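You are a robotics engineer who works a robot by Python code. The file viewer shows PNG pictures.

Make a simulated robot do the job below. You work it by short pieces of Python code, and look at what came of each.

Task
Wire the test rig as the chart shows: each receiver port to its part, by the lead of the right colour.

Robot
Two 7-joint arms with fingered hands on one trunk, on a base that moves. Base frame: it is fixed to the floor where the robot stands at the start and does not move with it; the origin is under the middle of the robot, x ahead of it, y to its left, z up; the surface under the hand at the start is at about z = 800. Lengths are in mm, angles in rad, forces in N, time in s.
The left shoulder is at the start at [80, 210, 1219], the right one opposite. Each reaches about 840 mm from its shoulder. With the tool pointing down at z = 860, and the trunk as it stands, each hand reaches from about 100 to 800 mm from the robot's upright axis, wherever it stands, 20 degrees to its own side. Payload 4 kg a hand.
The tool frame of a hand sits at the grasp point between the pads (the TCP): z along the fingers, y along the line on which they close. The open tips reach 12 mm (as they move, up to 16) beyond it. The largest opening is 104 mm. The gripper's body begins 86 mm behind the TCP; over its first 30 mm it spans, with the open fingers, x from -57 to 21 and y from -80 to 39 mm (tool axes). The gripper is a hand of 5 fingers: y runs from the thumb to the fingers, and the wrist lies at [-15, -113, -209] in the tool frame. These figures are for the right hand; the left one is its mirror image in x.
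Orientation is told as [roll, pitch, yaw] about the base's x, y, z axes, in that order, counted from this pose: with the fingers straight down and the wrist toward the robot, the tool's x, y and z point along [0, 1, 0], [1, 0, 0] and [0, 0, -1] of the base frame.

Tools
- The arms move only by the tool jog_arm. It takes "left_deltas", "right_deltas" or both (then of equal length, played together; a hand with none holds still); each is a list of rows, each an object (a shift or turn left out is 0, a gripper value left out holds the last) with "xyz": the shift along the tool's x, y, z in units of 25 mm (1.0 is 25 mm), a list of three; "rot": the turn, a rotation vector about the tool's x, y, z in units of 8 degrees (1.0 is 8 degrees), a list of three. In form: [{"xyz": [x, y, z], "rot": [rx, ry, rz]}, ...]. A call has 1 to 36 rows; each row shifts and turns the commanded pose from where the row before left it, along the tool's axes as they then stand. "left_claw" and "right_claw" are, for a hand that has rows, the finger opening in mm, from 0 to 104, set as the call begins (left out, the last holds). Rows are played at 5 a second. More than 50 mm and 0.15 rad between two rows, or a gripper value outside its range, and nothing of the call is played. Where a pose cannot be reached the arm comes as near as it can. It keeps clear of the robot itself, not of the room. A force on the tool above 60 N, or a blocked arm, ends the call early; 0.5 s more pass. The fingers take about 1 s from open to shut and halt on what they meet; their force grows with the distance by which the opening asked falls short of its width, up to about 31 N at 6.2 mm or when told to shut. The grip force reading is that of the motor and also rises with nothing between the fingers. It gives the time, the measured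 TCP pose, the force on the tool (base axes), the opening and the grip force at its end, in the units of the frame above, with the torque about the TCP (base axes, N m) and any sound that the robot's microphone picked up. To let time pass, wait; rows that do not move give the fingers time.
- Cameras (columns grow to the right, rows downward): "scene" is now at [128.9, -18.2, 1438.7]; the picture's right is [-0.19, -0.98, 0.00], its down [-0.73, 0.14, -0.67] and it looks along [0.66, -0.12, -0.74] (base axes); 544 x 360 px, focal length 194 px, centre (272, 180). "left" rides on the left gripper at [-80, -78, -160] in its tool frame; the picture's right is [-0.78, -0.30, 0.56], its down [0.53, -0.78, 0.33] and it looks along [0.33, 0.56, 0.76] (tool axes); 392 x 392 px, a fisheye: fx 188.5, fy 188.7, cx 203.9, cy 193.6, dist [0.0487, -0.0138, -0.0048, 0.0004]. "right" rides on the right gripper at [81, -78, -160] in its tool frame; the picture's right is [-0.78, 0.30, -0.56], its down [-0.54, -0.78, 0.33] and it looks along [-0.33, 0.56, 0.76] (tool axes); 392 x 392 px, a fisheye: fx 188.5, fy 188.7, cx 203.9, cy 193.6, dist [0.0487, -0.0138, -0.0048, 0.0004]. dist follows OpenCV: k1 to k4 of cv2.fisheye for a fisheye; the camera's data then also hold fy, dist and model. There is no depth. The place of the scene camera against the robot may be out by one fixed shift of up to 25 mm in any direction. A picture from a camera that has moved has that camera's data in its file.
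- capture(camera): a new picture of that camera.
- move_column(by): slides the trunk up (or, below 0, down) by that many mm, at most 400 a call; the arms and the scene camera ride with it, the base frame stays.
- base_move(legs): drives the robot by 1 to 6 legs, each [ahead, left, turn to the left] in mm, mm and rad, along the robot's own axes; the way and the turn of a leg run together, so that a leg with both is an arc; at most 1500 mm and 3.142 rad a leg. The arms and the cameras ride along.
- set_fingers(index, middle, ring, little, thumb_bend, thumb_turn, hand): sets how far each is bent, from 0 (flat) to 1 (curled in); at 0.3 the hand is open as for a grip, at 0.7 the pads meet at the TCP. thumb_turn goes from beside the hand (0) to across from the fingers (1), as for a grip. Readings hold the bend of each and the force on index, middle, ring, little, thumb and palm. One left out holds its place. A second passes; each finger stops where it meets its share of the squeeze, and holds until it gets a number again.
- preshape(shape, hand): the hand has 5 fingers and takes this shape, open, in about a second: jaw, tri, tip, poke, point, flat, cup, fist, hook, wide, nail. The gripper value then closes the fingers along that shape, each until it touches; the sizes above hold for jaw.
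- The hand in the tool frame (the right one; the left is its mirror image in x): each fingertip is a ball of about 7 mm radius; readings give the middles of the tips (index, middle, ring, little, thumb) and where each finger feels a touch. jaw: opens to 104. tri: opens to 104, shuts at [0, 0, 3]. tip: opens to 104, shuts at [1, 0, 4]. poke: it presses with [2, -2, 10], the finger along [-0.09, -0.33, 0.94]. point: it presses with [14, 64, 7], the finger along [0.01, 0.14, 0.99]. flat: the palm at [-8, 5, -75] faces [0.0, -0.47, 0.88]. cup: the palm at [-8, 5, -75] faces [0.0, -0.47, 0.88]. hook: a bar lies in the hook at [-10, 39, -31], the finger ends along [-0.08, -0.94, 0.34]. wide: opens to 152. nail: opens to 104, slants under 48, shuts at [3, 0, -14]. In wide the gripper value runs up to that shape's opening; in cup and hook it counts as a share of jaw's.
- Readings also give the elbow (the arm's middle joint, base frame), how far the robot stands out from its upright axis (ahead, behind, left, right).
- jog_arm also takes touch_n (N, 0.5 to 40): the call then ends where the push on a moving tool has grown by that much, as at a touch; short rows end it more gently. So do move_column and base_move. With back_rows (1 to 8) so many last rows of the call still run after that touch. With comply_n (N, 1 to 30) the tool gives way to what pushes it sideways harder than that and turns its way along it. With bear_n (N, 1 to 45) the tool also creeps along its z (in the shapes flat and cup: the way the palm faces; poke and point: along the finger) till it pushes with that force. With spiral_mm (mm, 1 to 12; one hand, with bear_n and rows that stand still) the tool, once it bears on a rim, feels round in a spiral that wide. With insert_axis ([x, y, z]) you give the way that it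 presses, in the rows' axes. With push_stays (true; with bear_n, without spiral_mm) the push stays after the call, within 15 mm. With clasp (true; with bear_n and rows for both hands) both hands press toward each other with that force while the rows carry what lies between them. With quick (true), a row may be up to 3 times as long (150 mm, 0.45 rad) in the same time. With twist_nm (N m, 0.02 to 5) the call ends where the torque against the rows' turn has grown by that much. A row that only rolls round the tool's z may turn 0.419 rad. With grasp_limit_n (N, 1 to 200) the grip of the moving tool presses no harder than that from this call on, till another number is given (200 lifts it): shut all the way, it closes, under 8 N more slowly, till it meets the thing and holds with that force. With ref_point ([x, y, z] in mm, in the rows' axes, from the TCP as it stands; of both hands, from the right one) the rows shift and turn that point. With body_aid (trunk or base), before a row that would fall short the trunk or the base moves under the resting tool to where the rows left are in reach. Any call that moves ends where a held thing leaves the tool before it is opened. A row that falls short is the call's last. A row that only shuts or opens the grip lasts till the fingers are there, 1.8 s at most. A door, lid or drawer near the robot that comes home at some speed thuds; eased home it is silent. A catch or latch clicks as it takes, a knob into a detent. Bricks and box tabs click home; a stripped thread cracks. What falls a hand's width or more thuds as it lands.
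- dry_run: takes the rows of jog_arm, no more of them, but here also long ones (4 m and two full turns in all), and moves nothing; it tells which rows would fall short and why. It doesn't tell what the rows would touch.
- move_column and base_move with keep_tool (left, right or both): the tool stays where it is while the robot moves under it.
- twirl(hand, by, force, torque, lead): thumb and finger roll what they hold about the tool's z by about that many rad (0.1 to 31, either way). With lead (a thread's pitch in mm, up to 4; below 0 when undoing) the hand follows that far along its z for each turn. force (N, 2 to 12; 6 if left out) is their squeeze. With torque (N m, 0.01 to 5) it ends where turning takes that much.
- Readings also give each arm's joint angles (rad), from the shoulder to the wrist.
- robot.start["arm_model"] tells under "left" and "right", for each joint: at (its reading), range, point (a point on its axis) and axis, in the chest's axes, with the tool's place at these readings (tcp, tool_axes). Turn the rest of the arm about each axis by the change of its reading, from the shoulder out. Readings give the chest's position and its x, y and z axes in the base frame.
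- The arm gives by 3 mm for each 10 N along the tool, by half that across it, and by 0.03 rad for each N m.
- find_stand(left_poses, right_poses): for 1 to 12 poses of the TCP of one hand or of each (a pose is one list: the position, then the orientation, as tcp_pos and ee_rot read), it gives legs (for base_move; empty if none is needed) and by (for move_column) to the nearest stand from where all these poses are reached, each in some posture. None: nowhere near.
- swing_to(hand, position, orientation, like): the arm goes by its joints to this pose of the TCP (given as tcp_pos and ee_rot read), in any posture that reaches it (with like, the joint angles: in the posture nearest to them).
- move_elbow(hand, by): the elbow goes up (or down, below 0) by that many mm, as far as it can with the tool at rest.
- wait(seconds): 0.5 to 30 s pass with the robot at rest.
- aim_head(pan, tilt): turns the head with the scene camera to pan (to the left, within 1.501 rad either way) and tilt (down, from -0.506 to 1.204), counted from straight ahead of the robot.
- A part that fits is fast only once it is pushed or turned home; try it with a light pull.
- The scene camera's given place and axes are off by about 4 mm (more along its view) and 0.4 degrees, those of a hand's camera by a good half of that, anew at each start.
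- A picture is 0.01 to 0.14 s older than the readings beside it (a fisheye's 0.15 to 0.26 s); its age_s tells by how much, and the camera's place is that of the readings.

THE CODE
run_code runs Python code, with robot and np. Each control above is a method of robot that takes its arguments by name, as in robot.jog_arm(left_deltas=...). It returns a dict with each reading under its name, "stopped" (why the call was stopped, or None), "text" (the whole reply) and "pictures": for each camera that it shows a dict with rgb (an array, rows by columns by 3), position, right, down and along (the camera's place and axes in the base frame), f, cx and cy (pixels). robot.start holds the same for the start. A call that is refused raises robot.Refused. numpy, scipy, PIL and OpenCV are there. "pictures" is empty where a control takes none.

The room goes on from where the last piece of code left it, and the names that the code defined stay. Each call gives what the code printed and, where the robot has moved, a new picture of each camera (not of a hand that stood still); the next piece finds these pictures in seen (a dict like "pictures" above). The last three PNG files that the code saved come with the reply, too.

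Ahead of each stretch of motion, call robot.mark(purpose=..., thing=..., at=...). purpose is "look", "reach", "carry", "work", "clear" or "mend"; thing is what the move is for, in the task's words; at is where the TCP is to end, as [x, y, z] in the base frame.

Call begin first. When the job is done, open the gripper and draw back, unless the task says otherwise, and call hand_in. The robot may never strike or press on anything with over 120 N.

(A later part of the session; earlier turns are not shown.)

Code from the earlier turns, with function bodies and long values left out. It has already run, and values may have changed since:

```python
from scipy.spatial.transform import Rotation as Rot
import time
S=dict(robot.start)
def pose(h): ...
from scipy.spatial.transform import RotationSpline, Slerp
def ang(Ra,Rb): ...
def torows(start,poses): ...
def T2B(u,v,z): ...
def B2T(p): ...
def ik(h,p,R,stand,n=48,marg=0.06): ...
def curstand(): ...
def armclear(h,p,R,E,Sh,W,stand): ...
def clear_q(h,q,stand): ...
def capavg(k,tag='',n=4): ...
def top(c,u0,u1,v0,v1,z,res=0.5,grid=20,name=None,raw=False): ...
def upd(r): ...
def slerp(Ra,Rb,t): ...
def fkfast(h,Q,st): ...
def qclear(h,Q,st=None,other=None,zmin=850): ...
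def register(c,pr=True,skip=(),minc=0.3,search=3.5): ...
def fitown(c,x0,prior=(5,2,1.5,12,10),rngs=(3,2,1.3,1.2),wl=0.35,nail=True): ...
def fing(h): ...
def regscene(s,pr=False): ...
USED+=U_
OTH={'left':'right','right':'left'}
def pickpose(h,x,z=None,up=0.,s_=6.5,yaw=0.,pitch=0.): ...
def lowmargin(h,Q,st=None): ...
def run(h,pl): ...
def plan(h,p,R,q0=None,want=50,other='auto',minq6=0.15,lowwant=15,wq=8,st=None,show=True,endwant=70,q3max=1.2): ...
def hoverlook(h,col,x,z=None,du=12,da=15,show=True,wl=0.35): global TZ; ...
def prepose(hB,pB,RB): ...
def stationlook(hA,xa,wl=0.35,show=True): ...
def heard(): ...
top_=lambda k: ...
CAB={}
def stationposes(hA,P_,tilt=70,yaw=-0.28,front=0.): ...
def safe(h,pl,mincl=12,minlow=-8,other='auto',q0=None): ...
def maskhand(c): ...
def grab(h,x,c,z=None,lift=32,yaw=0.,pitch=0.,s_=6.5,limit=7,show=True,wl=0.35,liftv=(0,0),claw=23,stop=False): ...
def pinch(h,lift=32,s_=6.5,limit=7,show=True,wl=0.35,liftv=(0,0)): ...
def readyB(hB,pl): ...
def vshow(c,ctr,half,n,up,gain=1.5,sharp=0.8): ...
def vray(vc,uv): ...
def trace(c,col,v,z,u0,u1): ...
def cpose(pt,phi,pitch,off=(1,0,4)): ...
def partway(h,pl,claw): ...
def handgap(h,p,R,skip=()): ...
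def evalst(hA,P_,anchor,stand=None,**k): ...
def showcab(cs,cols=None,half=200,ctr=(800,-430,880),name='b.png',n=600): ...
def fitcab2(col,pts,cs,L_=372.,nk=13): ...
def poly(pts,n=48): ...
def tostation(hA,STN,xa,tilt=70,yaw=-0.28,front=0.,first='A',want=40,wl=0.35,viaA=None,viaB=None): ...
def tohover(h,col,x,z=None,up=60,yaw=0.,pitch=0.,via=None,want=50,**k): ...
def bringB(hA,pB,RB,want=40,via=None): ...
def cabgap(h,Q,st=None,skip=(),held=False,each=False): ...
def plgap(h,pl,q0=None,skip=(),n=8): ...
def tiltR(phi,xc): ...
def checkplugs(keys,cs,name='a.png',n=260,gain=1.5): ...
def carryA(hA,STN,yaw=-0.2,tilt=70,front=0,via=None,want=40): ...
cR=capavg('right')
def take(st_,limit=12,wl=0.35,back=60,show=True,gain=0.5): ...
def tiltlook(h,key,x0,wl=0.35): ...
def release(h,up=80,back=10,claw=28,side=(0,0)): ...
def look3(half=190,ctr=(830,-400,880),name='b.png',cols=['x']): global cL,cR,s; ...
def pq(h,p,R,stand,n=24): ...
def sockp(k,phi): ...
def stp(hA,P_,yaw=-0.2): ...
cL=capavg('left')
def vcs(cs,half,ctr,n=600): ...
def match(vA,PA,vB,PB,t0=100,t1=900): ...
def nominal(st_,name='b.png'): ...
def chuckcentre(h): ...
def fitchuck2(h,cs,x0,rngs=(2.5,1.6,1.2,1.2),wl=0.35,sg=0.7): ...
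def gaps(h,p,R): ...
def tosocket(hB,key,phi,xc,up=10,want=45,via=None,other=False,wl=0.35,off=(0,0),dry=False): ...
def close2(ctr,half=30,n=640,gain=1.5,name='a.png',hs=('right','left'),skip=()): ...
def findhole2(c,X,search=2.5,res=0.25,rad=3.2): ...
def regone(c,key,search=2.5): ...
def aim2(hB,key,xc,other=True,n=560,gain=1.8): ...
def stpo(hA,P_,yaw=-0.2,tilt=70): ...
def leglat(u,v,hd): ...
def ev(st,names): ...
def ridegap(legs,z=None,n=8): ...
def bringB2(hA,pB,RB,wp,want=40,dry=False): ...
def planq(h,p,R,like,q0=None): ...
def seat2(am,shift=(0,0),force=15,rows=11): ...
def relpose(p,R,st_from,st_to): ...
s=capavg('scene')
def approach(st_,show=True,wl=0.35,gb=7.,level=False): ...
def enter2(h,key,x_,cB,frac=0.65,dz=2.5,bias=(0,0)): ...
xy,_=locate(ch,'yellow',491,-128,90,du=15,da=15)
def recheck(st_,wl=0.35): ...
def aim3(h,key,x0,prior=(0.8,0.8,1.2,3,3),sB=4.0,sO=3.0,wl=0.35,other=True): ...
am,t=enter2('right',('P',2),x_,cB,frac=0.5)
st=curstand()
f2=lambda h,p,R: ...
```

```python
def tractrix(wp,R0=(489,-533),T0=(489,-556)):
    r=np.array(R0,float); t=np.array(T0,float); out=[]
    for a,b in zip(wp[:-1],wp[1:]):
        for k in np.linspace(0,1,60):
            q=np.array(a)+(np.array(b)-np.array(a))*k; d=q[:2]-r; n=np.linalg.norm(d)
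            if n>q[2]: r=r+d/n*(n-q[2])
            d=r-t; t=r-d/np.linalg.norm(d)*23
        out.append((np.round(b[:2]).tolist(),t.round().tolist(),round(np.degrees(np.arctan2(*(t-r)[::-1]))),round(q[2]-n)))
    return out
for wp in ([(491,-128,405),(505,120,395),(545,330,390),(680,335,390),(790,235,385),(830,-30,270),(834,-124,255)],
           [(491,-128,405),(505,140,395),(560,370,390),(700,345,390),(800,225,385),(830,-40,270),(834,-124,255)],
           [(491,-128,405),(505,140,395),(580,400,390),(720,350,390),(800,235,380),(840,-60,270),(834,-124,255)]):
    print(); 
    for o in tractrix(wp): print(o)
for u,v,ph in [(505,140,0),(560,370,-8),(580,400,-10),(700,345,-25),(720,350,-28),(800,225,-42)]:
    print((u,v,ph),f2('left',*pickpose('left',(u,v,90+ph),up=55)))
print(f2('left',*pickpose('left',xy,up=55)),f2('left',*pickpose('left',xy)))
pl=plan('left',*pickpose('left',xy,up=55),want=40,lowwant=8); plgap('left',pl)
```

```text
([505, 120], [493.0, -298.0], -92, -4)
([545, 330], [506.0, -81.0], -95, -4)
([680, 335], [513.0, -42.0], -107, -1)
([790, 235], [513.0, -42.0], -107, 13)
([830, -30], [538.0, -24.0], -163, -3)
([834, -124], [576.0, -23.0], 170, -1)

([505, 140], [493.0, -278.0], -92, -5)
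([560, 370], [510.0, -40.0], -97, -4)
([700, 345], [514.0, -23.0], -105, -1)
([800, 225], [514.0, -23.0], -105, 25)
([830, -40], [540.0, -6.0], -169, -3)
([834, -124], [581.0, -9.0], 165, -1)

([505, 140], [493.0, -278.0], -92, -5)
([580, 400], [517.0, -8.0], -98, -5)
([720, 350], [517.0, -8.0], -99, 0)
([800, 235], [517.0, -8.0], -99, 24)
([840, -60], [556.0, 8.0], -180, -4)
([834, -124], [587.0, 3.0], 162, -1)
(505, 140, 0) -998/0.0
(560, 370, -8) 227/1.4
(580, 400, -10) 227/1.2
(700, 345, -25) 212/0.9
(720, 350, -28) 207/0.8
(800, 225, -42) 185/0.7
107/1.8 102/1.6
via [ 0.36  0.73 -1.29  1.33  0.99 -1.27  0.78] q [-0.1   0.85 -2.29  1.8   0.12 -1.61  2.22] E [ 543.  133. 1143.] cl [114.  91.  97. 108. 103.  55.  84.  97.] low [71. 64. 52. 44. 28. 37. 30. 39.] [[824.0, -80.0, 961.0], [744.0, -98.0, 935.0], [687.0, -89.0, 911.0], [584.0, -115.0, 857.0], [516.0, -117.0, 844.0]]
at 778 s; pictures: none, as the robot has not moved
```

```python
for z in (1328,1390,1450):
    st_z=(*curstand()[:3],z); print('z',z)
    for v in (-60,0,60,120,180,240,300):
        row=[]
        for ph in (-30,-15,0,15,30):
            us=[u for u in range(490,680,10) if pq('left',*pickpose('left',(u,v,90+ph),up=50),st_z)[0]>20]
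            row.append(min(us) if us else None)
        print('  v',v,row)
```

```text
z 1328
  v -60 [550, 550, 540, 490, 490]
  v 0 [570, 580, 580, 570, 530]
  v 60 [560, 580, 590, 590, 580]
  v 120 [540, 560, 580, 600, 590]
  v 180 [530, 560, 560, 580, 580]
  v 240 [500, 530, 560, 570, 560]
  v 300 [490, 500, 530, 540, 550]
z 1390
  v -60 [560, 570, 550, 510, 490]
  v 0 [580, 590, 590, 580, 550]
  v 60 [570, 590, 610, 600, 590]
  v 120 [550, 580, 600, 610, 600]
  v 180 [520, 550, 580, 590, 590]
  v 240 [510, 530, 550, 560, 570]
  v 300 [490, 510, 530, 540, 540]
z 1450
  v -60 [560, 570, 550, 510, 490]
  v 0 [580, 590, 590, 580, 550]
  v 60 [570, 590, 610, 600, 590]
  v 120 [560, 580, 600, 610, 600]
  v 180 [530, 560, 580, 590, 600]
  v 240 [500, 530, 560, 570, 580]
  v 300 [490, 500, 520, 540, 550]
at 778 s; pictures: none, as the robot has not moved
```

```python
from scipy.interpolate import CubicSpline
def dragpath(W,n=26):
    W=np.array(W,float); sg=np.r_[0,np.cumsum(np.linalg.norm(np.diff(W[:,:2],axis=0),axis=1))]; return CubicSpline(sg/sg[-1],W)(np.linspace(0,1,n))
def dp(h,poses,q0=None):
    L_=[]
    for p,R in poses:
        Q,E,Sh,W=ik(h,p,R,curstand(),72,0.08); ok=(Q[:,1]>0.1)&(Q[:,5]<0) if len(Q) else []
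        if not np.any(ok): L_.append(None); continue
        L_.append(Q[ok])
    if any(l is None for l in L_): print('gaps at',[i for i,l in enumerate(L_) if l is None]); return
    C=np.zeros(len(L_[0])) if q0 is None else ((L_[0]-q0)**2).sum(1); bk=[]
    for a,b in zip(L_[:-1],L_[1:]):
        D=C[:,None]+((a[:,None]-b[None])**2).sum(2); bk.append(D.argmin(0)); C=D.min(0)
    i=C.argmin(); out=[L_[-1][i]]
    for l,b in zip(L_[-2::-1],bk[::-1]): i=b[i]; out.append(l[i])
    return np.array(out[::-1])
for W in ([(491,-128,0),(535,-85,-8),(580,-20,-18),(590,50,-24),(570,140,-26),(560,240,-22),(590,360,-18),(700,345,-26),(790,235,-42)],
          [(491,-128,0),(505,-70,15),(560,-5,22),(600,60,15),(605,140,5),(590,240,-8),(600,360,-16),(700,345,-26),(790,235,-42)]):
    P_=dragpath(W); Q=dp('left',[pickpose('left',(u,v,90+ph),up=50) for u,v,ph in P_])
    if Q is not None:
        print('max step',np.abs(np.diff(Q,axis=0)).max(1).round(2)); print(Q[::3].round(2))
    print([o[1:3] for o in tractrix([(u-20*np.sin(np.radians(-ph)),v,400) for u,v,ph in P_]+[(830,-40,270),(834,-124,255)])][::2])
```

```text
max step [0.11 0.16 0.17 0.2  0.23 0.25 0.16 0.16 0.17 0.17 0.18 0.23 0.18 0.17 0.12 0.11 0.1  0.11 0.12 0.14 0.15 0.14 0.12 0.08 0.05]
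[[ 0.66  0.39 -2.42  1.78 -0.39 -1.5   1.62]
 [ 1.04  0.61 -2.45  1.85 -0.23 -1.08  1.22]
 [ 1.41  0.72 -2.37  1.83  0.17 -0.72  0.55]
 [ 1.58  0.92 -2.34  1.8   0.64 -0.51  0.05]
 [ 1.73  1.02 -2.26  1.69  1.19 -0.47 -0.52]
 [ 1.74  1.01 -2.05  1.44  1.59 -0.62 -0.96]
 [ 1.49  1.02 -1.86  1.14  1.8  -0.7  -1.13]
 [ 1.07  1.04 -1.76  0.86  1.94 -0.74 -1.21]
 [ 0.74  1.06 -1.71  0.67  2.04 -0.78 -1.3 ]]
[([489.0, -529.0], -91), ([492.0, -479.0], -96), ([501.0, -421.0], -100), ([512.0, -360.0], -100), ([521.0, -302.0], -97), ([527.0, -244.0], -95), ([531.0, -180.0], -93), ([535.0, -110.0], -93), ([538.0, -59.0], -95), ([539.0, -45.0], -97), ([539.0, -45.0], -97), ([539.0, -45.0], -97), ([539.0, -45.0], -97), ([574.0, -30.0], 177)]
max step [0.12 0.09 0.12 0.11 0.21 0.14 0.16 0.19 0.22 0.27 0.23 0.27 0.3  0.3  0.28 0.19 0.12 0.12 0.14 0.15 0.15 0.15 0.12 0.08 0.05]
[[ 0.53  0.43 -2.36  1.78 -0.34 -1.53  1.68]
 [ 0.79  0.54 -2.47  1.84 -0.29 -1.6   1.87]
 [ 1.24  0.59 -2.45  1.85 -0.29 -1.3   1.51]
 [ 1.63  0.69 -2.38  1.83 -0.05 -0.87  0.94]
 [ 1.77  0.84 -2.22  1.73  0.57 -0.59  0.18]
 [ 1.75  0.93 -2.    1.47  1.35 -0.62 -0.71]
 [ 1.51  0.92 -1.73  1.14  1.61 -0.79 -1.08]
 [ 1.07  0.97 -1.6   0.85  1.76 -0.81 -1.19]
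 [ 0.73  1.   -1.53  0.65  1.86 -0.83 -1.28]]
[([489.0, -519.0], -91), ([491.0, -466.0], -94), ([496.0, -414.0], -98), ([507.0, -358.0], -102), ([520.0, -299.0], -103), ([532.0, -243.0], -100), ([541.0, -185.0], -97), ([548.0, -116.0], -95), ([552.0, -62.0], -95), ([554.0, -49.0], -96), ([554.0, -49.0], -96), ([554.0, -49.0], -96), ([554.0, -49.0], -96), ([573.0, -37.0], -172)]
at 778 s; pictures: none, as the robot has not moved
```

```python
p,R=pickpose('left',xy,up=55); Q,E,Sh,W_=ik('left',p,R,curstand(),72,0.08); cl=armclear('left',p,R,E,Sh,W_,curstand())
for q,e,c_ in zip(Q,E,cl):
    if q[1]>0.1 and q[5]<0: print(q.round(2),B2T(e).round(),round(c_))
print(S['left_joint angles'])
```

```text
[ 0.78  0.35 -2.48  1.8  -0.43 -1.5   1.56] [ 365.  196. 1054.] 108
[ 0.64  0.39 -2.4   1.8  -0.38 -1.52  1.62] [ 386.  196. 1059.] 108
[ 0.52  0.44 -2.34  1.8  -0.33 -1.55  1.69] [ 407.  195. 1065.] 107
[ 0.41  0.49 -2.31  1.8  -0.28 -1.57  1.75] [ 427.  192. 1072.] 106
[ 0.32  0.54 -2.28  1.8  -0.22 -1.59  1.82] [ 447.  188. 1080.] 105
[ 0.24  0.59 -2.26  1.8  -0.17 -1.6   1.88] [ 465.  182. 1089.] 104
[ 0.16  0.64 -2.26  1.8  -0.11 -1.61  1.95] [ 483.  175. 1098.] 102
[ 0.09  0.7  -2.26  1.8  -0.05 -1.61  2.02] [ 500.  166. 1109.] 101
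[ 0.03  0.75 -2.26  1.8   0.   -1.62  2.09] [ 516.  156. 1120.] 99
[-0.04  0.8  -2.27  1.8   0.06 -1.61  2.16] [ 530.  145. 1131.] 97
[-0.1   0.85 -2.29  1.8   0.12 -1.61  2.22] [ 543.  133. 1143.] 95
[-0.15  0.9  -2.3   1.8   0.18 -1.6   2.29] [ 555.  119. 1156.] 93
[-0.21  0.95 -2.32  1.8   0.23 -1.58  2.36] [ 564.  105. 1168.] 91
[-0.27  1.   -2.35  1.8   0.29 -1.57  2.42] [ 573.   90. 1181.] 89
[-0.33  1.05 -2.37  1.8   0.34 -1.55  2.49] [ 579.   74. 1194.] 86
[-0.38  1.1  -2.4   1.8   0.39 -1.52  2.55] [ 584.   57. 1207.] 83
[-0.44  1.14 -2.43  1.8   0.44 -1.49  2.62] [ 587.   40. 1220.] 80
[-0.5   1.19 -2.46  1.8   0.49 -1.46  2.68] [ 588.   23. 1233.] 77
[0.152, 0.757, -0.712, 0.581, 1.934, -1.011, -0.438]
at 778 s; pictures: none, as the robot has not moved
```

```python
q1=Q[np.linalg.norm(Q-np.array([0.32,0.54,-2.28,1.8,-0.22,-1.59,1.82]),axis=1).argmin()]
def showpath(h,pl,n=8):
    q=np.array(S[h+'_joint angles']); QQ=[q[None]]
    for _,_,qq in pl: QQ.append(q+(qq-q)*np.linspace(0,1,n+1)[1:,None]); q=qq
    QQ=np.vstack(QQ); cl,p_,lo=qclear(h,QQ,None,(OTH[h],*pose(OTH[h]))); print('cl',cl.round(),'\nlow',lowmargin(h,QQ).round(),'\n',B2T(p_).round().tolist()); plgap(h,pl)
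showpath('left',[(p,R,q1)])
pc,Rc=pose('left'); a,e=planq('left',T2B(660,-70,935),slerp(Rc,R,0.55),(np.array(S['left_joint angles'])+q1)/2); print(a[2].round(2),e); showpath('left',[a,(p,R,q1)],6)
```

```text
cl [114. 100. 108.  91. 119.  86.  83. 114.  97.] 
low [ 71.  29. -12. -34. -29. -35. -24.  -0.  39.] 
 [[851.0, -65.0, 965.0], [774.0, -101.0, 917.0], [700.0, -109.0, 870.0], [638.0, -99.0, 831.0], [592.0, -81.0, 804.0], [561.0, -68.0, 792.0], [540.0, -70.0, 795.0], [520.0, -88.0, 813.0], [494.0, -118.0, 849.0]]
   gap red [ 66   5  12  50  87 115 139 154 183]
[ 1.09  0.57 -1.91  1.82  0.56 -0.81  0.79] [ 339.  259. 1082.]
cl [114. 133. 142. 149. 156. 161. 142. 158. 141. 122. 104.  94.  97.] 
low [71. 62. 49. 33. 31. 45. 89. 90. 63. 44. 34. 33. 39.] 
 [[851.0, -65.0, 965.0], [820.0, -46.0, 937.0], [786.0, -30.0, 911.0], [753.0, -22.0, 895.0], [720.0, -25.0, 891.0], [690.0, -42.0, 903.0], [661.0, -70.0, 936.0], [619.0, -96.0, 903.0], [580.0, -109.0, 878.0], [549.0, -115.0, 859.0], [524.0, -116.0, 848.0], [507.0, -116.0, 844.0], [494.0, -118.0, 849.0]]
   gap red [ 66  48  27  33  45  58  72  89 116 116 118 123 132 145 158 170 183]
at 778 s; pictures: none, as the robot has not moved
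```

```python
robot.mark(purpose='reach',thing='a plug of the yellow lead',at=list(pickpose('left',xy)[0]))
run('left',safe('left',[a,(p,R,q1)])); xk,ch=hoverlook('left','yellow',xy); print(S['left_joint angles'])
for v in (-100,-130,-160):
    pass
top(ch,440,540,-190,-70,801.2,0.2,10,'b.png');
```

```text
left at [ 493.2 -119.   849. ] elbow [ 444.  189. 1079.] dq 0.02 []
yellow search [ 489.39 -129.45   90.39] 0.67 fit [ 490.33 -127.13   89.94] 0.25
[0.332, 0.52, -2.297, 1.801, -0.248, -1.602, 1.81]
at 784 s; pictures: scene, left, a.png, b.png
```

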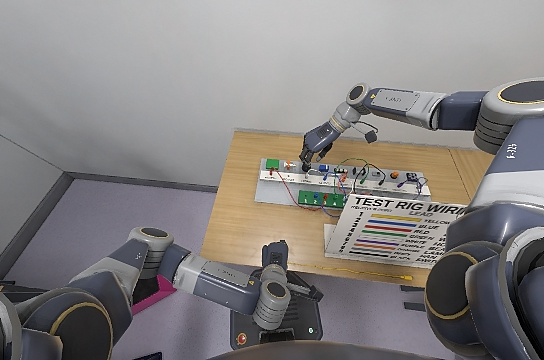

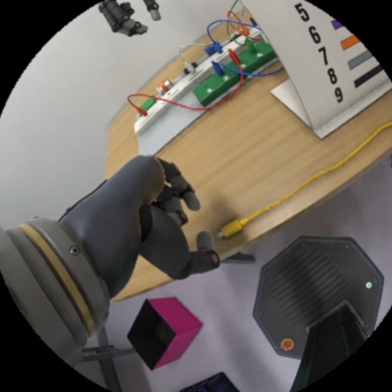

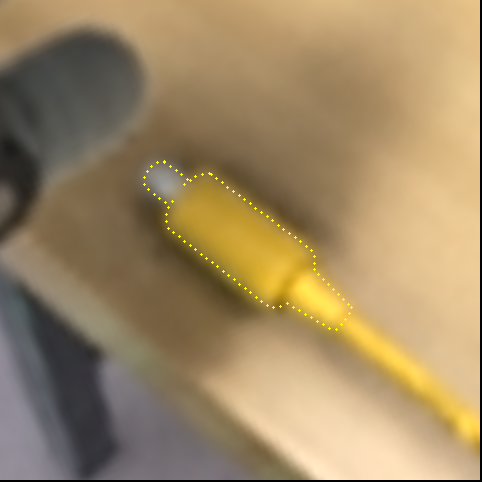

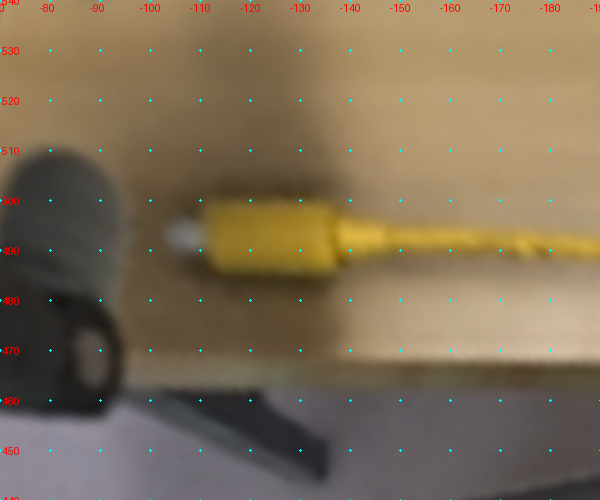

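```python
xa=grab('left',xk+[0.5,0,0],ch,s_=6.2,liftv=(8,12),lift=48); print(xa,S['left_joint angles'],B2T(pose('left')[0]))
```

```text
down [ 511.67 -121.96  807.31  473.87 -122.78  808.31] [2.5, 0.0, 0.0, 0.0, 0.9, 0.0] [0.24, 0.27, 1.18]
shut [6.6, 0.0, 0.0, 0.1, 4.6, 0.0] 8.9
left tips [-4.4, 8.9, -14.3]  [-2.6, -13.0, -15.0] touch [[-2.5, 4.6, -13.7], None, None, None, [-2.4, -7.2, -14.5]] ff [5.4, 0.0, 0.0, 0.0, 5.4, 0.0] w 7.3 gf 7.1 F [-0.1, 0.6, -0.6]
own [ -9.07  -1.84 -12.16  -3.63   1.19] sd [0.8 0.9 1.5 5.9 3.2] rms 0.17
[ -9.07  -1.84 -12.16  -3.63   1.19] [0.377, 0.562, -2.346, 1.794, -0.236, -1.546, 1.84] [ 498.97 -108.92  839.8 ]
at 790 s; pictures: scene, left, b.png
```

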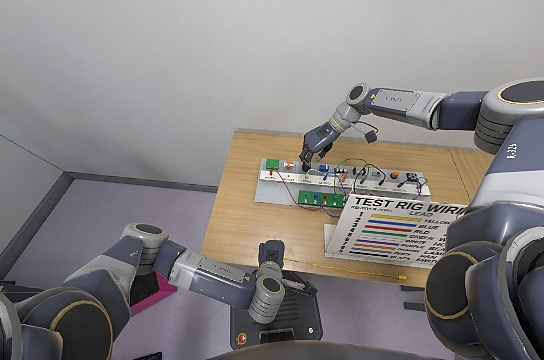

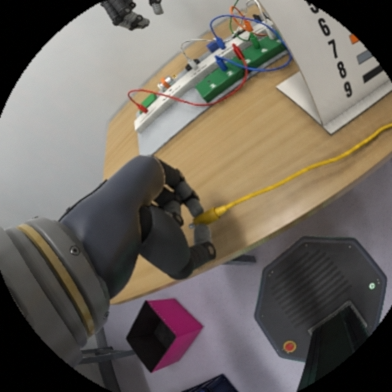

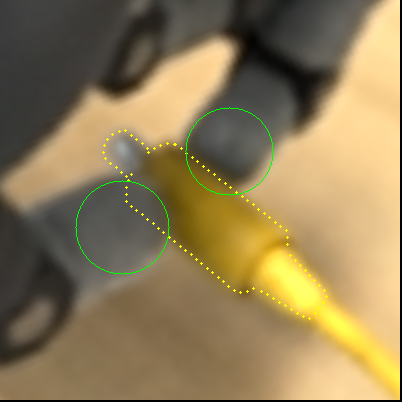

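```python
W=[(498,-115,0),(533,-78,-7),(574,-20,-17),(585,50,-24),(566,140,-26),(558,240,-22),(590,360,-18),(700,345,-26),(790,235,-42)]
P_=dragpath(W,34); poses=[pickpose('left',(u,v,90+ph),up=49) for u,v,ph in P_]
Qd=dp('left',poses,np.array(S['left_joint angles'])); print(np.abs(np.diff(Qd,axis=0)).max(1).round(2)); print(Qd[::4].round(2))
rows=torows(pose('left'),poses[1:]); print(len(rows),max(np.linalg.norm(r_['xyz']) for r_ in rows)*25)
r=robot.dry_run(left_deltas=rows); print(r['text'][:1500])
cl,p_,lo=qclear('left',Qd,None,('right',*pose('right'))); print(cl.round())
```

```text
[0.18 0.15 0.14 0.16 0.18 0.2  0.22 0.13 0.13 0.13 0.13 0.13 0.13 0.14 0.15 0.18 0.14 0.12 0.12 0.1  0.08 0.08 0.07 0.08 0.09 0.1  0.1  0.1  0.1  0.09 0.07
 0.05 0.04]
[[ 0.49  0.52 -2.36  1.8  -0.28 -1.52  1.75]
 [ 1.08  0.65 -2.47  1.86 -0.21 -1.03  1.2 ]
 [ 1.46  0.76 -2.38  1.83  0.23 -0.67  0.47]
 [ 1.62  0.96 -2.36  1.79  0.72 -0.47 -0.03]
 [ 1.74  1.04 -2.26  1.66  1.27 -0.46 -0.6 ]
 [ 1.69  1.07 -2.08  1.4   1.72 -0.57 -1.01]
 [ 1.43  1.06 -1.91  1.1   1.89 -0.67 -1.16]
 [ 1.04  1.   -1.66  0.83  1.84 -0.78 -1.21]
 [ 0.73  0.97 -1.45  0.66  1.76 -0.86 -1.27]]
33 29.48894849526677
every row is in reach
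left fingertips at the last pose, as now bent (base frame): [[763.0, 344.0, 856.0], [760.0, 361.0, 900.0], [768.0, 375.0, 907.0], [774.0, 386.0, 912.0], [746.0, 358.0, 857.0]]
[103. 105. 111. 120. 130. 141. 152. 163. 174. 186. 193. 194. 196. 200. 206. 213. 222. 223. 226. 229. 231. 233. 234. 233. 232. 228. 223. 218. 212. 206. 200.
 195. 191. 189.]
at 790 s; pictures: scene
```

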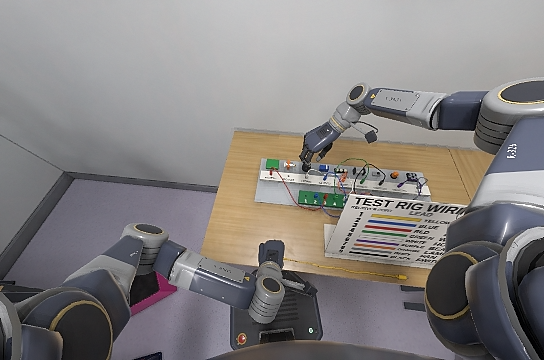

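```python
P_=dragpath(W,50); poses=[pickpose('left',(u,v,90+ph),up=49) for u,v,ph in P_]; k1=int(np.argmax(P_[:,1]>235)); print(k1,P_[k1])
robot.mark(purpose='carry',thing='the yellow plug, drawing its lead out from in front of the chart',at=list(poses[k1][0]))
r=upd(robot.jog_arm(left_deltas=torows(pose('left'),poses[1:k1+1]))); print(r['stopped'],heard(),B2T(pose('left')[0]),S['left_joint angles']); fing('left')
time.sleep(0.3); s=capavg('scene'); regscene(s); top(s,440,800,-420,300,807,0.7,40,'a.png'); c2=capavg('left'); xa=fitown(c2,xa)
```

```text
25 [558.06 244.32 -21.79]
None [] [566.98 252.58 842.9 ] [1.381, 1.374, -2.552, 1.623, -0.038, 0.024, 1.169]
left tips [-4.4, 8.9, -14.3]  [-2.6, -13.0, -15.0] touch [[-2.9, 4.8, -14.5], None, None, None, [-2.0, -7.2, -12.9]] ff [5.1, 0.1, 0.0, 0.0, 5.1, 0.0] w 7.3 gf 7.4 F [-0.7, 0.1, 0.2]
own [ -9.61  -2.03 -12.29  -2.49   2.22] sd [0.6 0.6 1.  5.3 2.8] rms 0.11
at 796 s; pictures: scene, left, a.png
```

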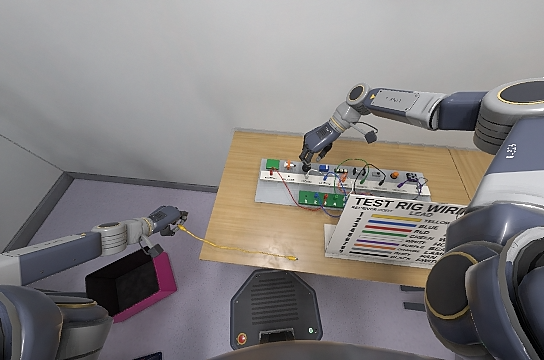

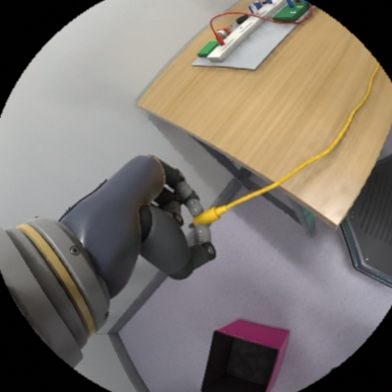

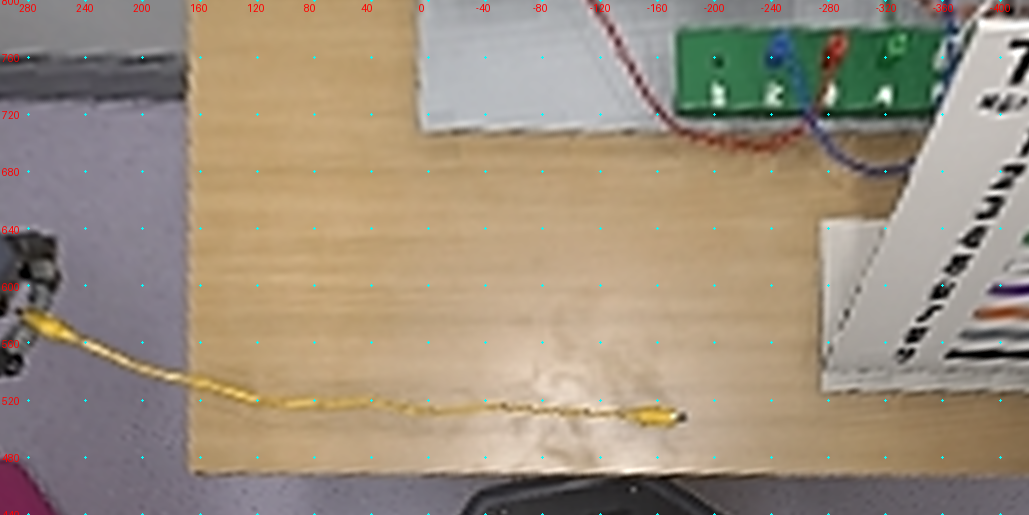

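```python
(pA,RA),(pB,RB)=stationposes('left',T2B(825,-30,960),70,-0.2,0)
a1,e1=planq('left',*pickpose('left',(600,378,90-18),up=60),[1.6,1.15,-2.1,1.3,1.5,-0.5,-0.8])
p2,R2=pickpose('left',(780,250,90-40),up=90); R2=slerp(R2,RA,0.2)
a2,e2=planq('left',p2,R2,[0.8,1.0,-1.55,0.7,1.9,-0.8,-1.1])
a3,e3=planq('left',pA,RA,[0.25,0.8,-0.95,0.6,2.15,-0.9,-0.55])
for a_,e_ in ((a1,e1),(a2,e2),(a3,e3)): print(a_[2].round(2),e_)
pl=[a1,a2,a3]; showpath('left',pl,6)
q=np.array(S['left_joint angles']); QQ=[q[None]]
for _,_,qq in pl: QQ.append(q+(qq-q)*np.linspace(0,1,7)[1:,None]); q=qq
PP,RR,_=fkfast('left',np.vstack(QQ),curstand()); pins=B2T(RR[:,:,0]); ctr=B2T(PP+RR@np.array([-9,-2,-13.]))
print([(round(np.degrees(np.arctan2(d_[1],d_[0]))),round(np.degrees(np.arcsin(-d_[2])))) for d_ in pins])
wp=[(c_[0],c_[1],383-110*np.clip(np.degrees(np.arcsin(-d_[2]))/70,0,1)-0.15*(c_[2]-856)) for c_,d_ in zip(ctr,pins)]+[(834,-124,255)]
print([o[1:] for o in tractrix(wp,(510,-137),(510,-160))])
```

```text
[ 1.55  1.05 -1.89  1.18  1.81 -0.71 -1.13] [ 243.  347. 1188.]
[ 0.73  1.04 -1.45  0.59  1.97 -1.05 -1.19] [ 448.  312. 1179.]
[ 0.32  0.74 -1.    0.64  2.14 -1.   -0.5 ] [ 471.  204. 1102.]
cl [232. 240. 248. 246. 242. 237. 231. 230. 226. 221. 214. 207. 199. 189. 179. 168. 157. 146. 135.] 
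low [34. 36. 36. 30. 25. 28. 44. 48. 53. 59. 64. 69. 73. 78. 85. 94. 97. 76. 64.] 
 [[564.0, 252.0, 844.0], [599.0, 309.0, 846.0], [610.0, 360.0, 846.0], [604.0, 392.0, 842.0], [594.0, 404.0, 838.0], [593.0, 399.0, 840.0], [606.0, 387.0, 854.0], [639.0, 383.0, 858.0], [672.0, 372.0, 863.0], [705.0, 353.0, 869.0], [737.0, 327.0, 874.0], [765.0, 295.0, 880.0], [788.0, 257.0, 885.0], [805.0, 198.0, 891.0], [817.0, 142.0, 900.0], [824.0, 89.0, 911.0], [827.0, 41.0, 923.0], [827.0, -2.0, 935.0], [825.0, -41.0, 948.0]]
[(68, 0), (74, -9), (78, -15), (80, -16), (80, -12), (77, -6), (72, 0), (69, 1), (67, 3), (64, 5), (61, 7), (58, 10), (55, 14), (57, 22), (59, 31), (62, 40), (64, 50), (69, 60), (78, 70)]
[([516.0, -99.0], -99, -1), ([525.0, -50.0], -101, -1), ([531.0, -20.0], -101, -1), ([533.0, -10.0], -100, 0), ([533.0, -10.0], -100, 4), ([533.0, -10.0], -100, 10), ([533.0, -10.0], -100, 4), ([533.0, -10.0], -100, 0), ([533.0, -9.0], -100, 0), ([533.0, -9.0], -100, 2), ([533.0, -9.0], -100, 6), ([533.0, -9.0], -100, 12), ([533.0, -9.0], -100, 21), ([533.0, -9.0], -100, 22), ([533.0, -9.0], -100, 15), ([533.0, -9.0], -100, 2), ([536.0, -3.0], -132, 0), ([549.0, 4.0], -162, 0), ([588.0, 3.0], 164, -1)]
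at 796 s; pictures: none, as the robot has not moved
```

```python
robot.mark(purpose='carry',thing='the yellow plug, to the other hand',at=list(pA)); safe('left',pl)
run('left',pl[:2]); fing('left')
time.sleep(0.3); s=capavg('scene'); regscene(s); top(s,440,900,-320,400,807,0.8,40,'a.png'); c2=capavg('left'); xa=fitown(c2,xa)
```

```text
Traceback (most recent call last):
  File "code318", line 2, in <module>
    run('left',pl[:2]); fing('left')
    ~~~^^^^^^^^^^^^^^^
  File "code75", line 45, in run
    r=swing(h,p,R,q)
  File "code38", line 20, in swing
    def swing(h,p,R,q): return upd(robot.swing_to(hand=h,position=[float(k) for k in p],orientation=[float(k) for k in R2rpy(R)],like=[float(k) for k in q]))
                                   ~~~~~~~~~~~~~~^^^^^^^^^^^^^^^^^^^^^^^^^^^^^^^^^^^^^^^^^^^^^^^^^^^^^^^^^^^^^^^^^^^^^^^^^^^^^^^^^^^^^^^^^^^^^^^^^^^^^^^^^^^
Refused: it found no way there; nothing moved
at 796 s; pictures: scene
```

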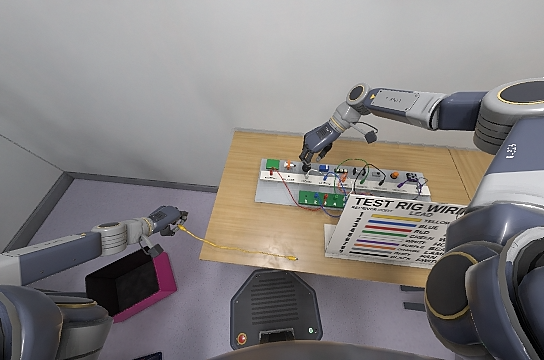

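```python
p0,R0_=pose('left')
key=[(p0,R0_),pickpose('left',(578,335,90-19),up=55),pickpose('left',(635,382,90-21),up=60),pickpose('left',(715,345,90-28),up=68),(p2,R2),(T2B(820,110,905),slerp(R2,RA,0.5)),(pA,RA)]
KP=np.array([k[0] for k in key]); sg=np.r_[0,np.cumsum(np.linalg.norm(np.diff(KP,axis=0),axis=1)+150*np.array([ang(a_[1],b_[1]) for a_,b_ in zip(key[:-1],key[1:])]))]
tt=np.linspace(0,sg[-1],37)[1:]; PP=CubicSpline(sg,KP)(tt); RR=Slerp(sg,Rot.from_matrix(np.array([k[1] for k in key])))(np.minimum(tt,sg[-1]-1e-6)).as_matrix(); poses=list(zip(PP,RR))
rows=torows(pose('left'),poses); print(max(np.linalg.norm(r_['xyz']) for r_ in rows)*25,max(np.linalg.norm(r_['rot']) for r_ in rows)*np.radians(8))
r=robot.dry_run(left_deltas=rows); print(r['text'][:1200])
pins=B2T(RR[:,:,0]); ctr=B2T(PP+RR@np.array([-9,-2,-13.])); print(ctr.round()[::3].tolist())
wp=[(c_[0],c_[1],383-110*np.clip(np.degrees(np.arcsin(-d_[2]))/70,0,1)-0.15*(c_[2]-856)) for c_,d_ in zip(ctr,pins)]+[(834,-124,255)]
print([o[1:] for o in tractrix(wp,(510,-137),(510,-160))][2::3])
```

```text
26.719976890929864 0.057695026837348805
every row is in reach
left fingertips at the last pose, as now bent (base frame): [[830.0, 88.0, 955.0], [821.0, 135.0, 958.0], [819.0, 147.0, 945.0], [819.0, 156.0, 936.0], [808.0, 91.0, 954.0]]
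[[556.0, 265.0, 857.0], [578.0, 337.0, 862.0], [633.0, 382.0, 867.0], [692.0, 365.0, 872.0], [738.0, 321.0, 880.0], [769.0, 277.0, 892.0], [790.0, 233.0, 903.0], [805.0, 187.0, 910.0], [814.0, 140.0, 917.0], [820.0, 93.0, 924.0], [822.0, 46.0, 933.0], [824.0, -1.0, 947.0]]
[([519.0, -64.0], -97, 0), ([528.0, -9.0], -102, 0), ([530.0, -1.0], -103, 3), ([530.0, -1.0], -103, 11), ([530.0, -1.0], -103, 14), ([530.0, -1.0], -103, 16), ([530.0, -1.0], -103, 15), ([530.0, -1.0], -103, 13), ([530.0, -1.0], -103, 7), ([530.0, -0.0], -111, 0), ([537.0, 8.0], -145, 0), ([591.0, 10.0], 161, -1)]
at 796 s; pictures: scene
```

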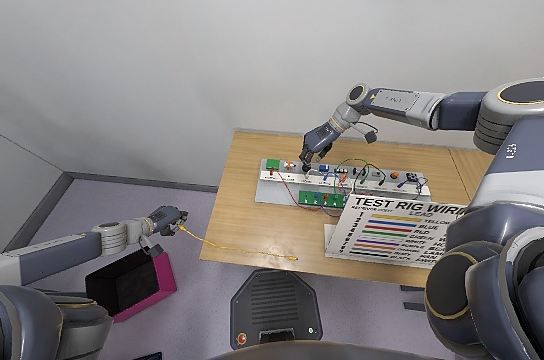

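```python
robot.mark(purpose='carry',thing='the yellow plug, to the other hand',at=list(pA))
r=upd(robot.jog_arm(left_deltas=rows[:22])); print(r['stopped'],heard(),B2T(pose('left')[0]),S['left_joint angles'],B2T(S['left_elbow'])); fing('left')
time.sleep(0.3); s=capavg('scene'); regscene(s); top(s,440,900,-320,400,807,0.8,40,'a.png'); c2=capavg('left'); xa=fitown(c2,xa)
```

```text
None [] [808.42 187.81 896.  ] [0.588, 1.225, -2.14, 0.565, -0.223, 0.958, 1.92] [ 502.07  306.98 1240.1 ]
left tips [-4.4, 8.9, -14.3]  [-2.6, -13.0, -15.0] touch [[-2.6, 4.9, -13.8], None, None, None, [-2.6, -6.7, -13.8]] ff [5.2, 0.1, 0.0, 0.1, 5.1, 0.0] w 7.3 gf 6.7 F [1.1, -0.1, -0.7]
own [ -8.35  -1.13 -10.25   0.5    5.3 ] sd [0.9 1.  1.8 5.2 2.7] rms 0.15
at 802 s; pictures: scene, left, a.png
```

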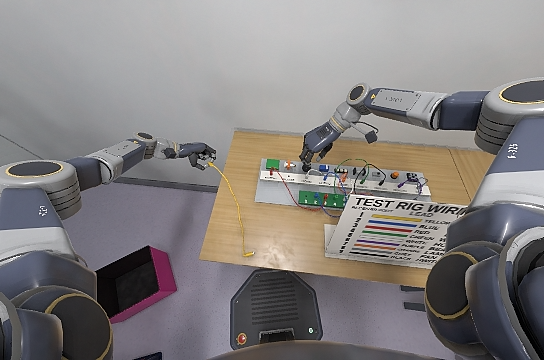

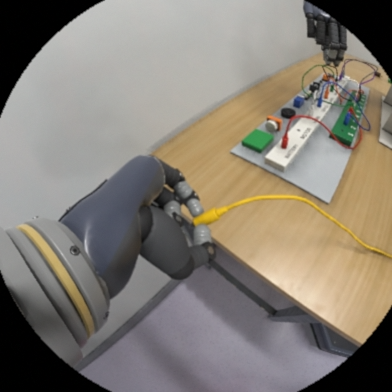

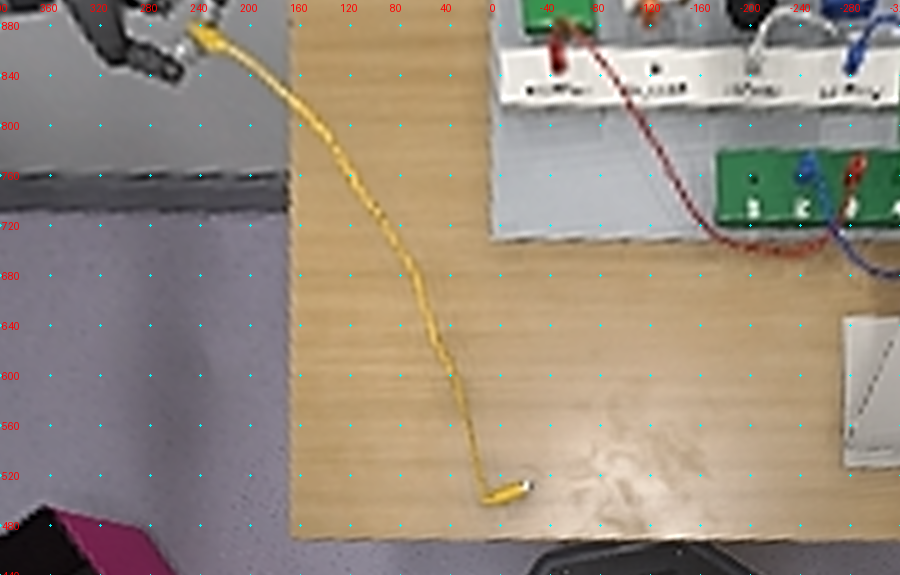

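```python
(pA,RA),(pB,RB)=stationposes('left',T2B(832,-35,960),70,-0.2,0); p0,R0_=pose('left')
key=[(p0,R0_),(T2B(828,135,915),slerp(R0_,RA,0.45)),(T2B(836,55,932),slerp(R0_,RA,0.8)),(pA,RA)]
KP=np.array([k[0] for k in key]); sg=np.r_[0,np.cumsum(np.linalg.norm(np.diff(KP,axis=0),axis=1)+150*np.array([ang(a_[1],b_[1]) for a_,b_ in zip(key[:-1],key[1:])]))]
tt=np.linspace(0,sg[-1],15)[1:]; PP=CubicSpline(sg,KP)(tt); RR=Slerp(sg,Rot.from_matrix(np.array([k[1] for k in key])))(np.minimum(tt,sg[-1]-1e-6)).as_matrix()
rows=torows(pose('left'),list(zip(PP,RR))); t_=robot.dry_run(left_deltas=rows)['text']; print(t_[:300]); print([round(handgap('left',p_,R_)) for p_,R_ in zip(PP,RR)])
if t_.startswith('every'):
    robot.mark(purpose='carry',thing='the yellow plug, to the other hand',at=list(pA))
    r=upd(robot.jog_arm(left_deltas=rows)); print(r['stopped'],heard(),B2T(pose('left')[0]),S['left_joint angles'],B2T(S['left_elbow'])); fing('left')
    look3(half=230,ctr=(720,-30,880))
```

```text
every row is in reach
left fingertips at the last pose, as now bent (base frame): [[839.0, 84.0, 954.0], [829.0, 130.0, 957.0], [828.0, 143.0, 944.0], [827.0, 151.0, 935.0], [817.0, 87.0, 953.0]]
[210, 200, 189, 177, 164, 151, 137, 122, 108, 93, 79, 66, 57, 51]
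None [] [830.36 -45.7  945.2 ] [0.363, 1.009, -1.874, 0.651, 0.023, 0.853, 2.351] [ 521.18  244.62 1177.  ]
left tips [-4.4, 8.9, -14.3]  [-2.6, -13.0, -15.0] touch [[-3.4, 5.6, -13.9], None, None, None, [-2.3, -7.1, -13.7]] ff [5.2, 0.0, 0.0, 0.1, 5.0, 0.0] w 7.3 gf 6.7 F [0.0, -0.2, 0.5]
at 806 s; pictures: scene, left, b.png
```

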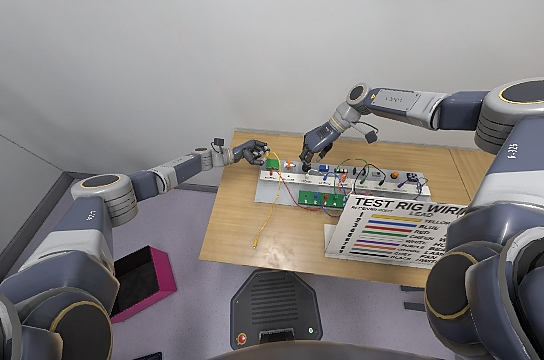

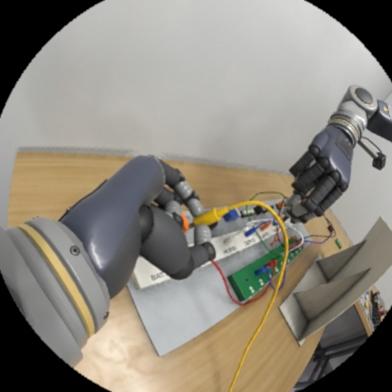

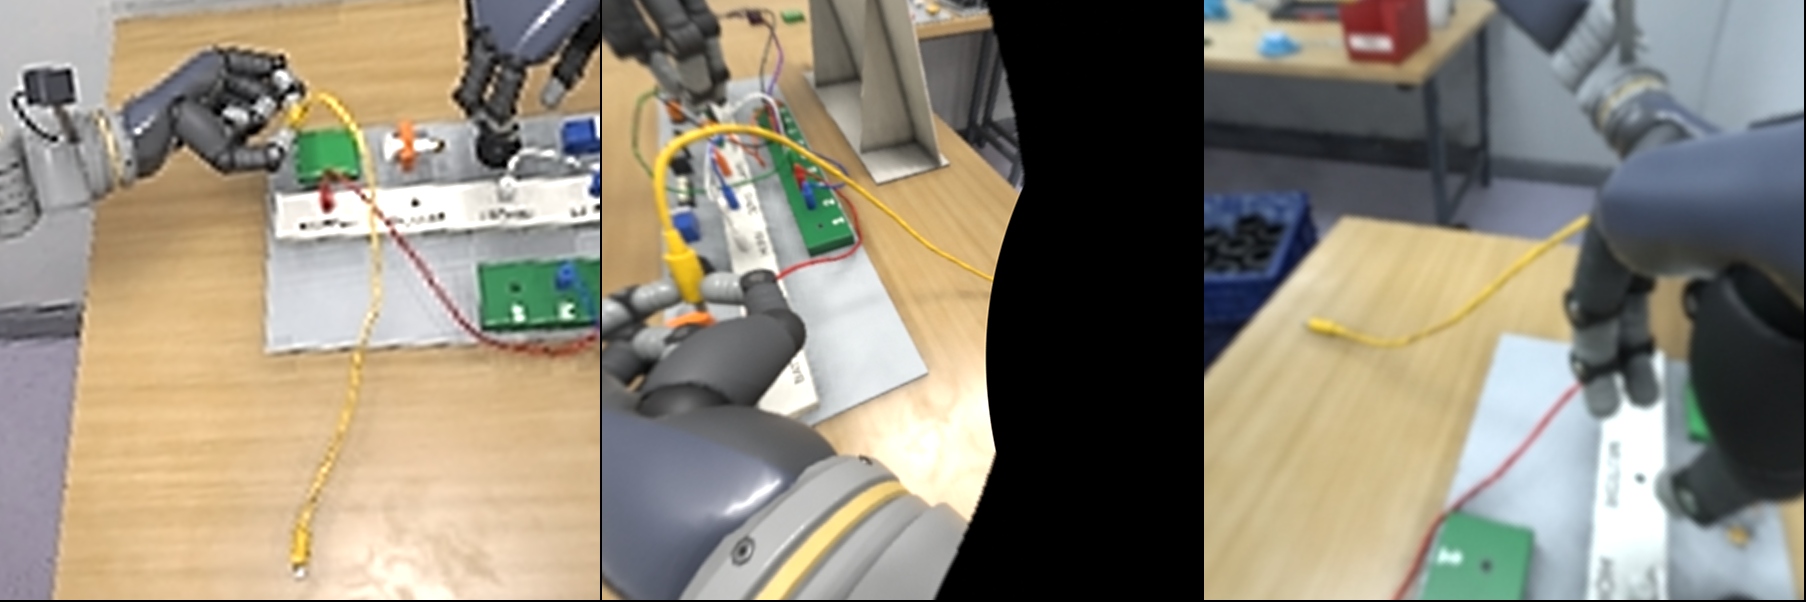

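```python
CAB['tmp']=poly([(830,-43,981),(826,-58,1003),(800,-72,1005),(765,-78,965),(725,-75,895),(680,-62,835),(630,-42,808),(588,-23,806)]); showcab([s,cL,cR],['tmp'],half=230,ctr=(720,-30,880))
pre=prepose('right',pB,RB); pl=plan('right',*pre,want=30); showpath('right',pl)
pl2=bringB2('left',pB,RB,(868,-135,985),want=30,dry=True)
```

```text
direct q [ 0.53  1.36 -2.01  1.02 -0.29  0.56  1.58] E [ 672. -431. 1279.] cl [140. 117.  95.  73.  55.  45.  41.  34.] low [113. 110. 108. 106. 106. 106. 106. 106.] [[817.0, -178.0, 981.0], [832.0, -143.0, 980.0], [847.0, -111.0, 980.0], [863.0, -84.0, 982.0]]
cl [140. 120. 101.  81.  63.  50.  44.  40.  34.] 
low [113. 110. 108. 107. 106. 106. 106. 106. 106.] 
 [[807.0, -203.0, 984.0], [815.0, -181.0, 981.0], [824.0, -160.0, 980.0], [833.0, -140.0, 980.0], [842.0, -121.0, 980.0], [851.0, -104.0, 981.0], [860.0, -88.0, 981.0], [869.0, -74.0, 982.0], [878.0, -61.0, 983.0]]
   gap tmp [83 62 43 29 19 18 26 31 41]
direct q [ 0.73  1.39 -2.04  1.12 -0.29  0.64  1.5 ] E [ 646. -483. 1286.] cl [140. 127. 115. 103.  92.  85.  81.  82.] low [113. 110. 108. 107. 107. 108. 108. 109.] [[814.0, -189.0, 982.0], [825.0, -170.0, 981.0], [838.0, -154.0, 982.0], [853.0, -142.0, 984.0]]
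direct q [ 0.53  1.36 -2.01  1.02 -0.29  0.56  1.58] E [ 672. -431. 1279.] cl [82. 75. 68. 62. 55. 47. 40. 34.] low [109. 109. 108. 108. 108. 107. 107. 106.] [[871.0, -124.0, 986.0], [874.0, -109.0, 985.0], [876.0, -93.0, 984.0], [877.0, -77.0, 984.0]]
at 806 s; pictures: b.png
```

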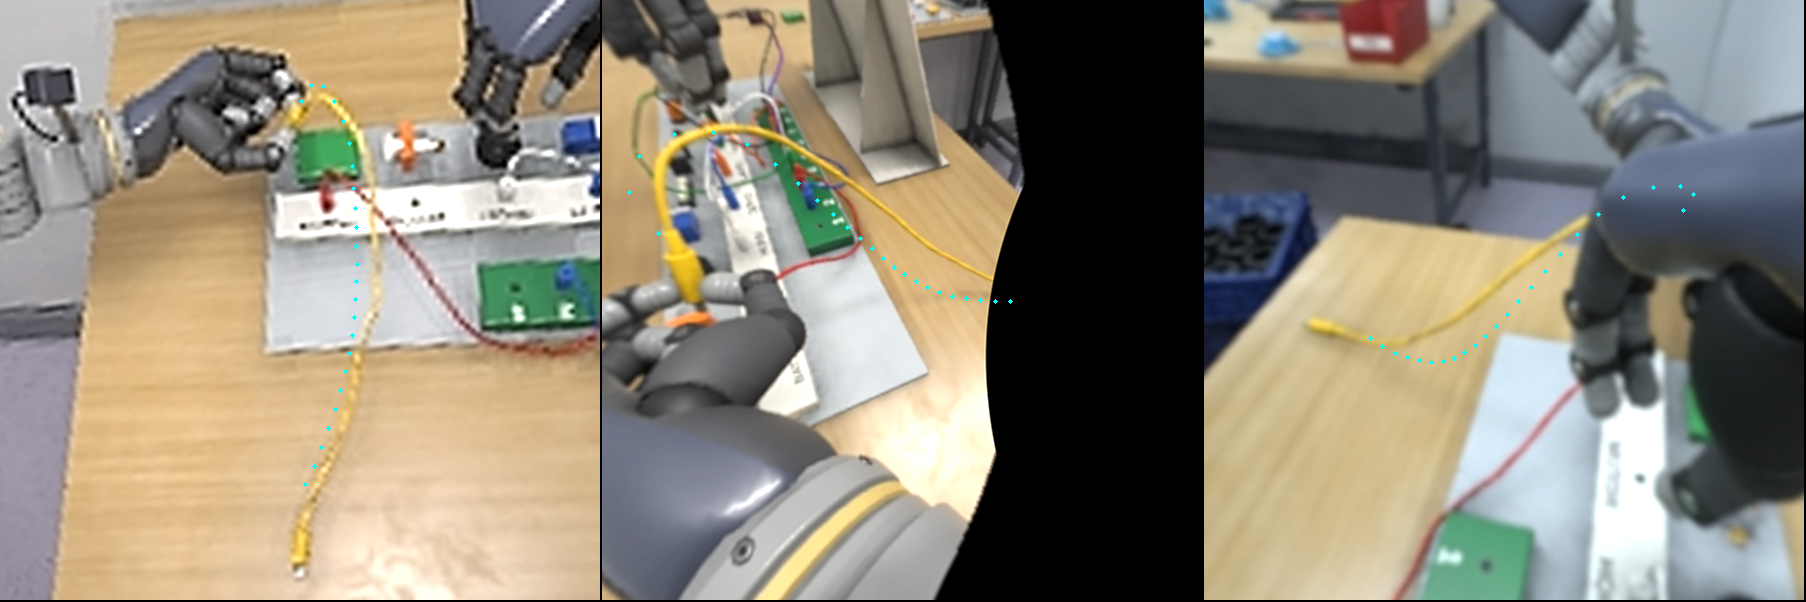

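```python
_register=register
def register(c,pr=True,skip=(),minc=0.3,search=3.5):
    n=_register(c,pr=pr,skip=skip,minc=minc,search=search)
    if n==1 and np.linalg.norm(c['pe'][:3])>1.8: print('dropped doubtful one-hole registration',c['cam'],c['pe'][:3].round(1)); c.pop('pe'); return 0
    return n
robot.mark(purpose='reach',thing='the yellow plug in the other hand',at=list(pB)); run('right',pl2)
st_=stationlook('left',np.array([-9.2,-2.2,-12.8,-2,2.]))
```

```text
right at [877.7 -62.6 981.2] elbow [ 678. -439. 1279.] dq 0.05 []
own [ -9.97  -2.47 -11.73 -11.65  -1.29] sd [0.6 0.6 1.1 7.4 3.9] rms 0.15
joint [-10.46  -2.71 -12.35  -7.14   1.33] sd [0.2 0.1 0.2 1.4 0.8] rms 0.28
holes 1 1 in B [50.56  4.29 24.67] [-0.02  0.12  0.99]
at 809 s; pictures: scene, right, a.png
```

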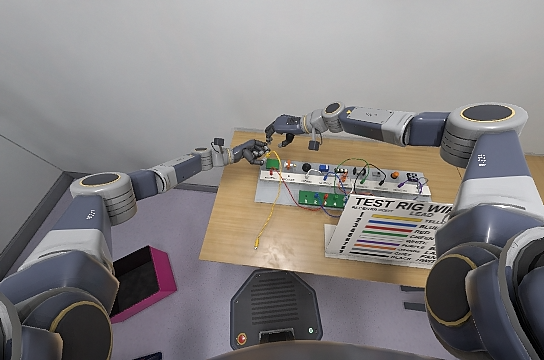

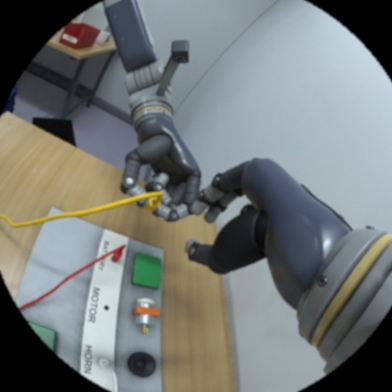

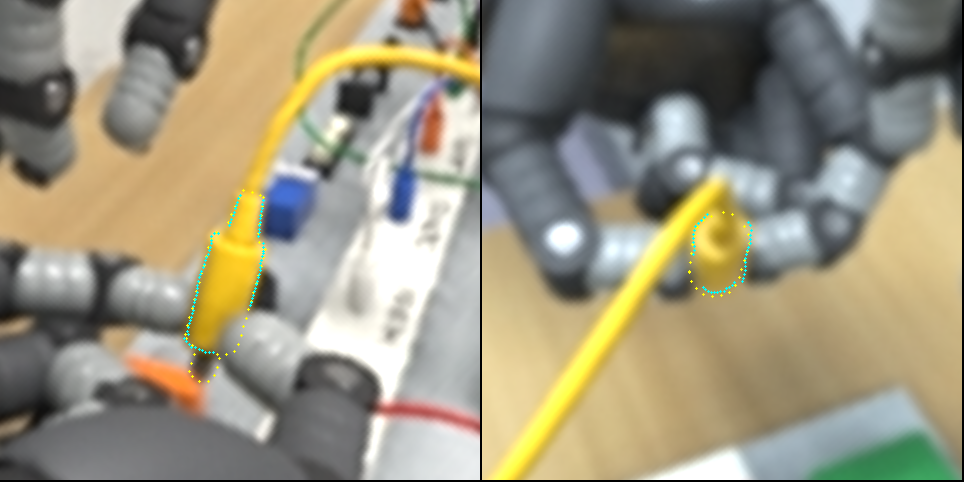

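```python
st_=approach(st_,gb=6.9); nominal(st_); print(clear_q('right',S['right_joint angles'],curstand()))
```

```text
dropped doubtful one-hole registration right [-0.2 -2.4  1.4]
joint [ -8.93  -1.72 -11.64  -2.01  -1.58] sd [0.2 0.2 0.2 1.4 1.3] rms 0.26
in B [-1.06  3.67 13.64] [ 0.05 -0.09  0.99] ffA [5.1, 0.0, 0.0, 0.0, 5.2, 0.0] ffB [0.0, 0.0, 0.1, 0.0, 0.0, 0.0] elbow [ 645. -466. 1235.]
57.045991570218774
at 812 s; pictures: scene, right, a.png, b.png
```

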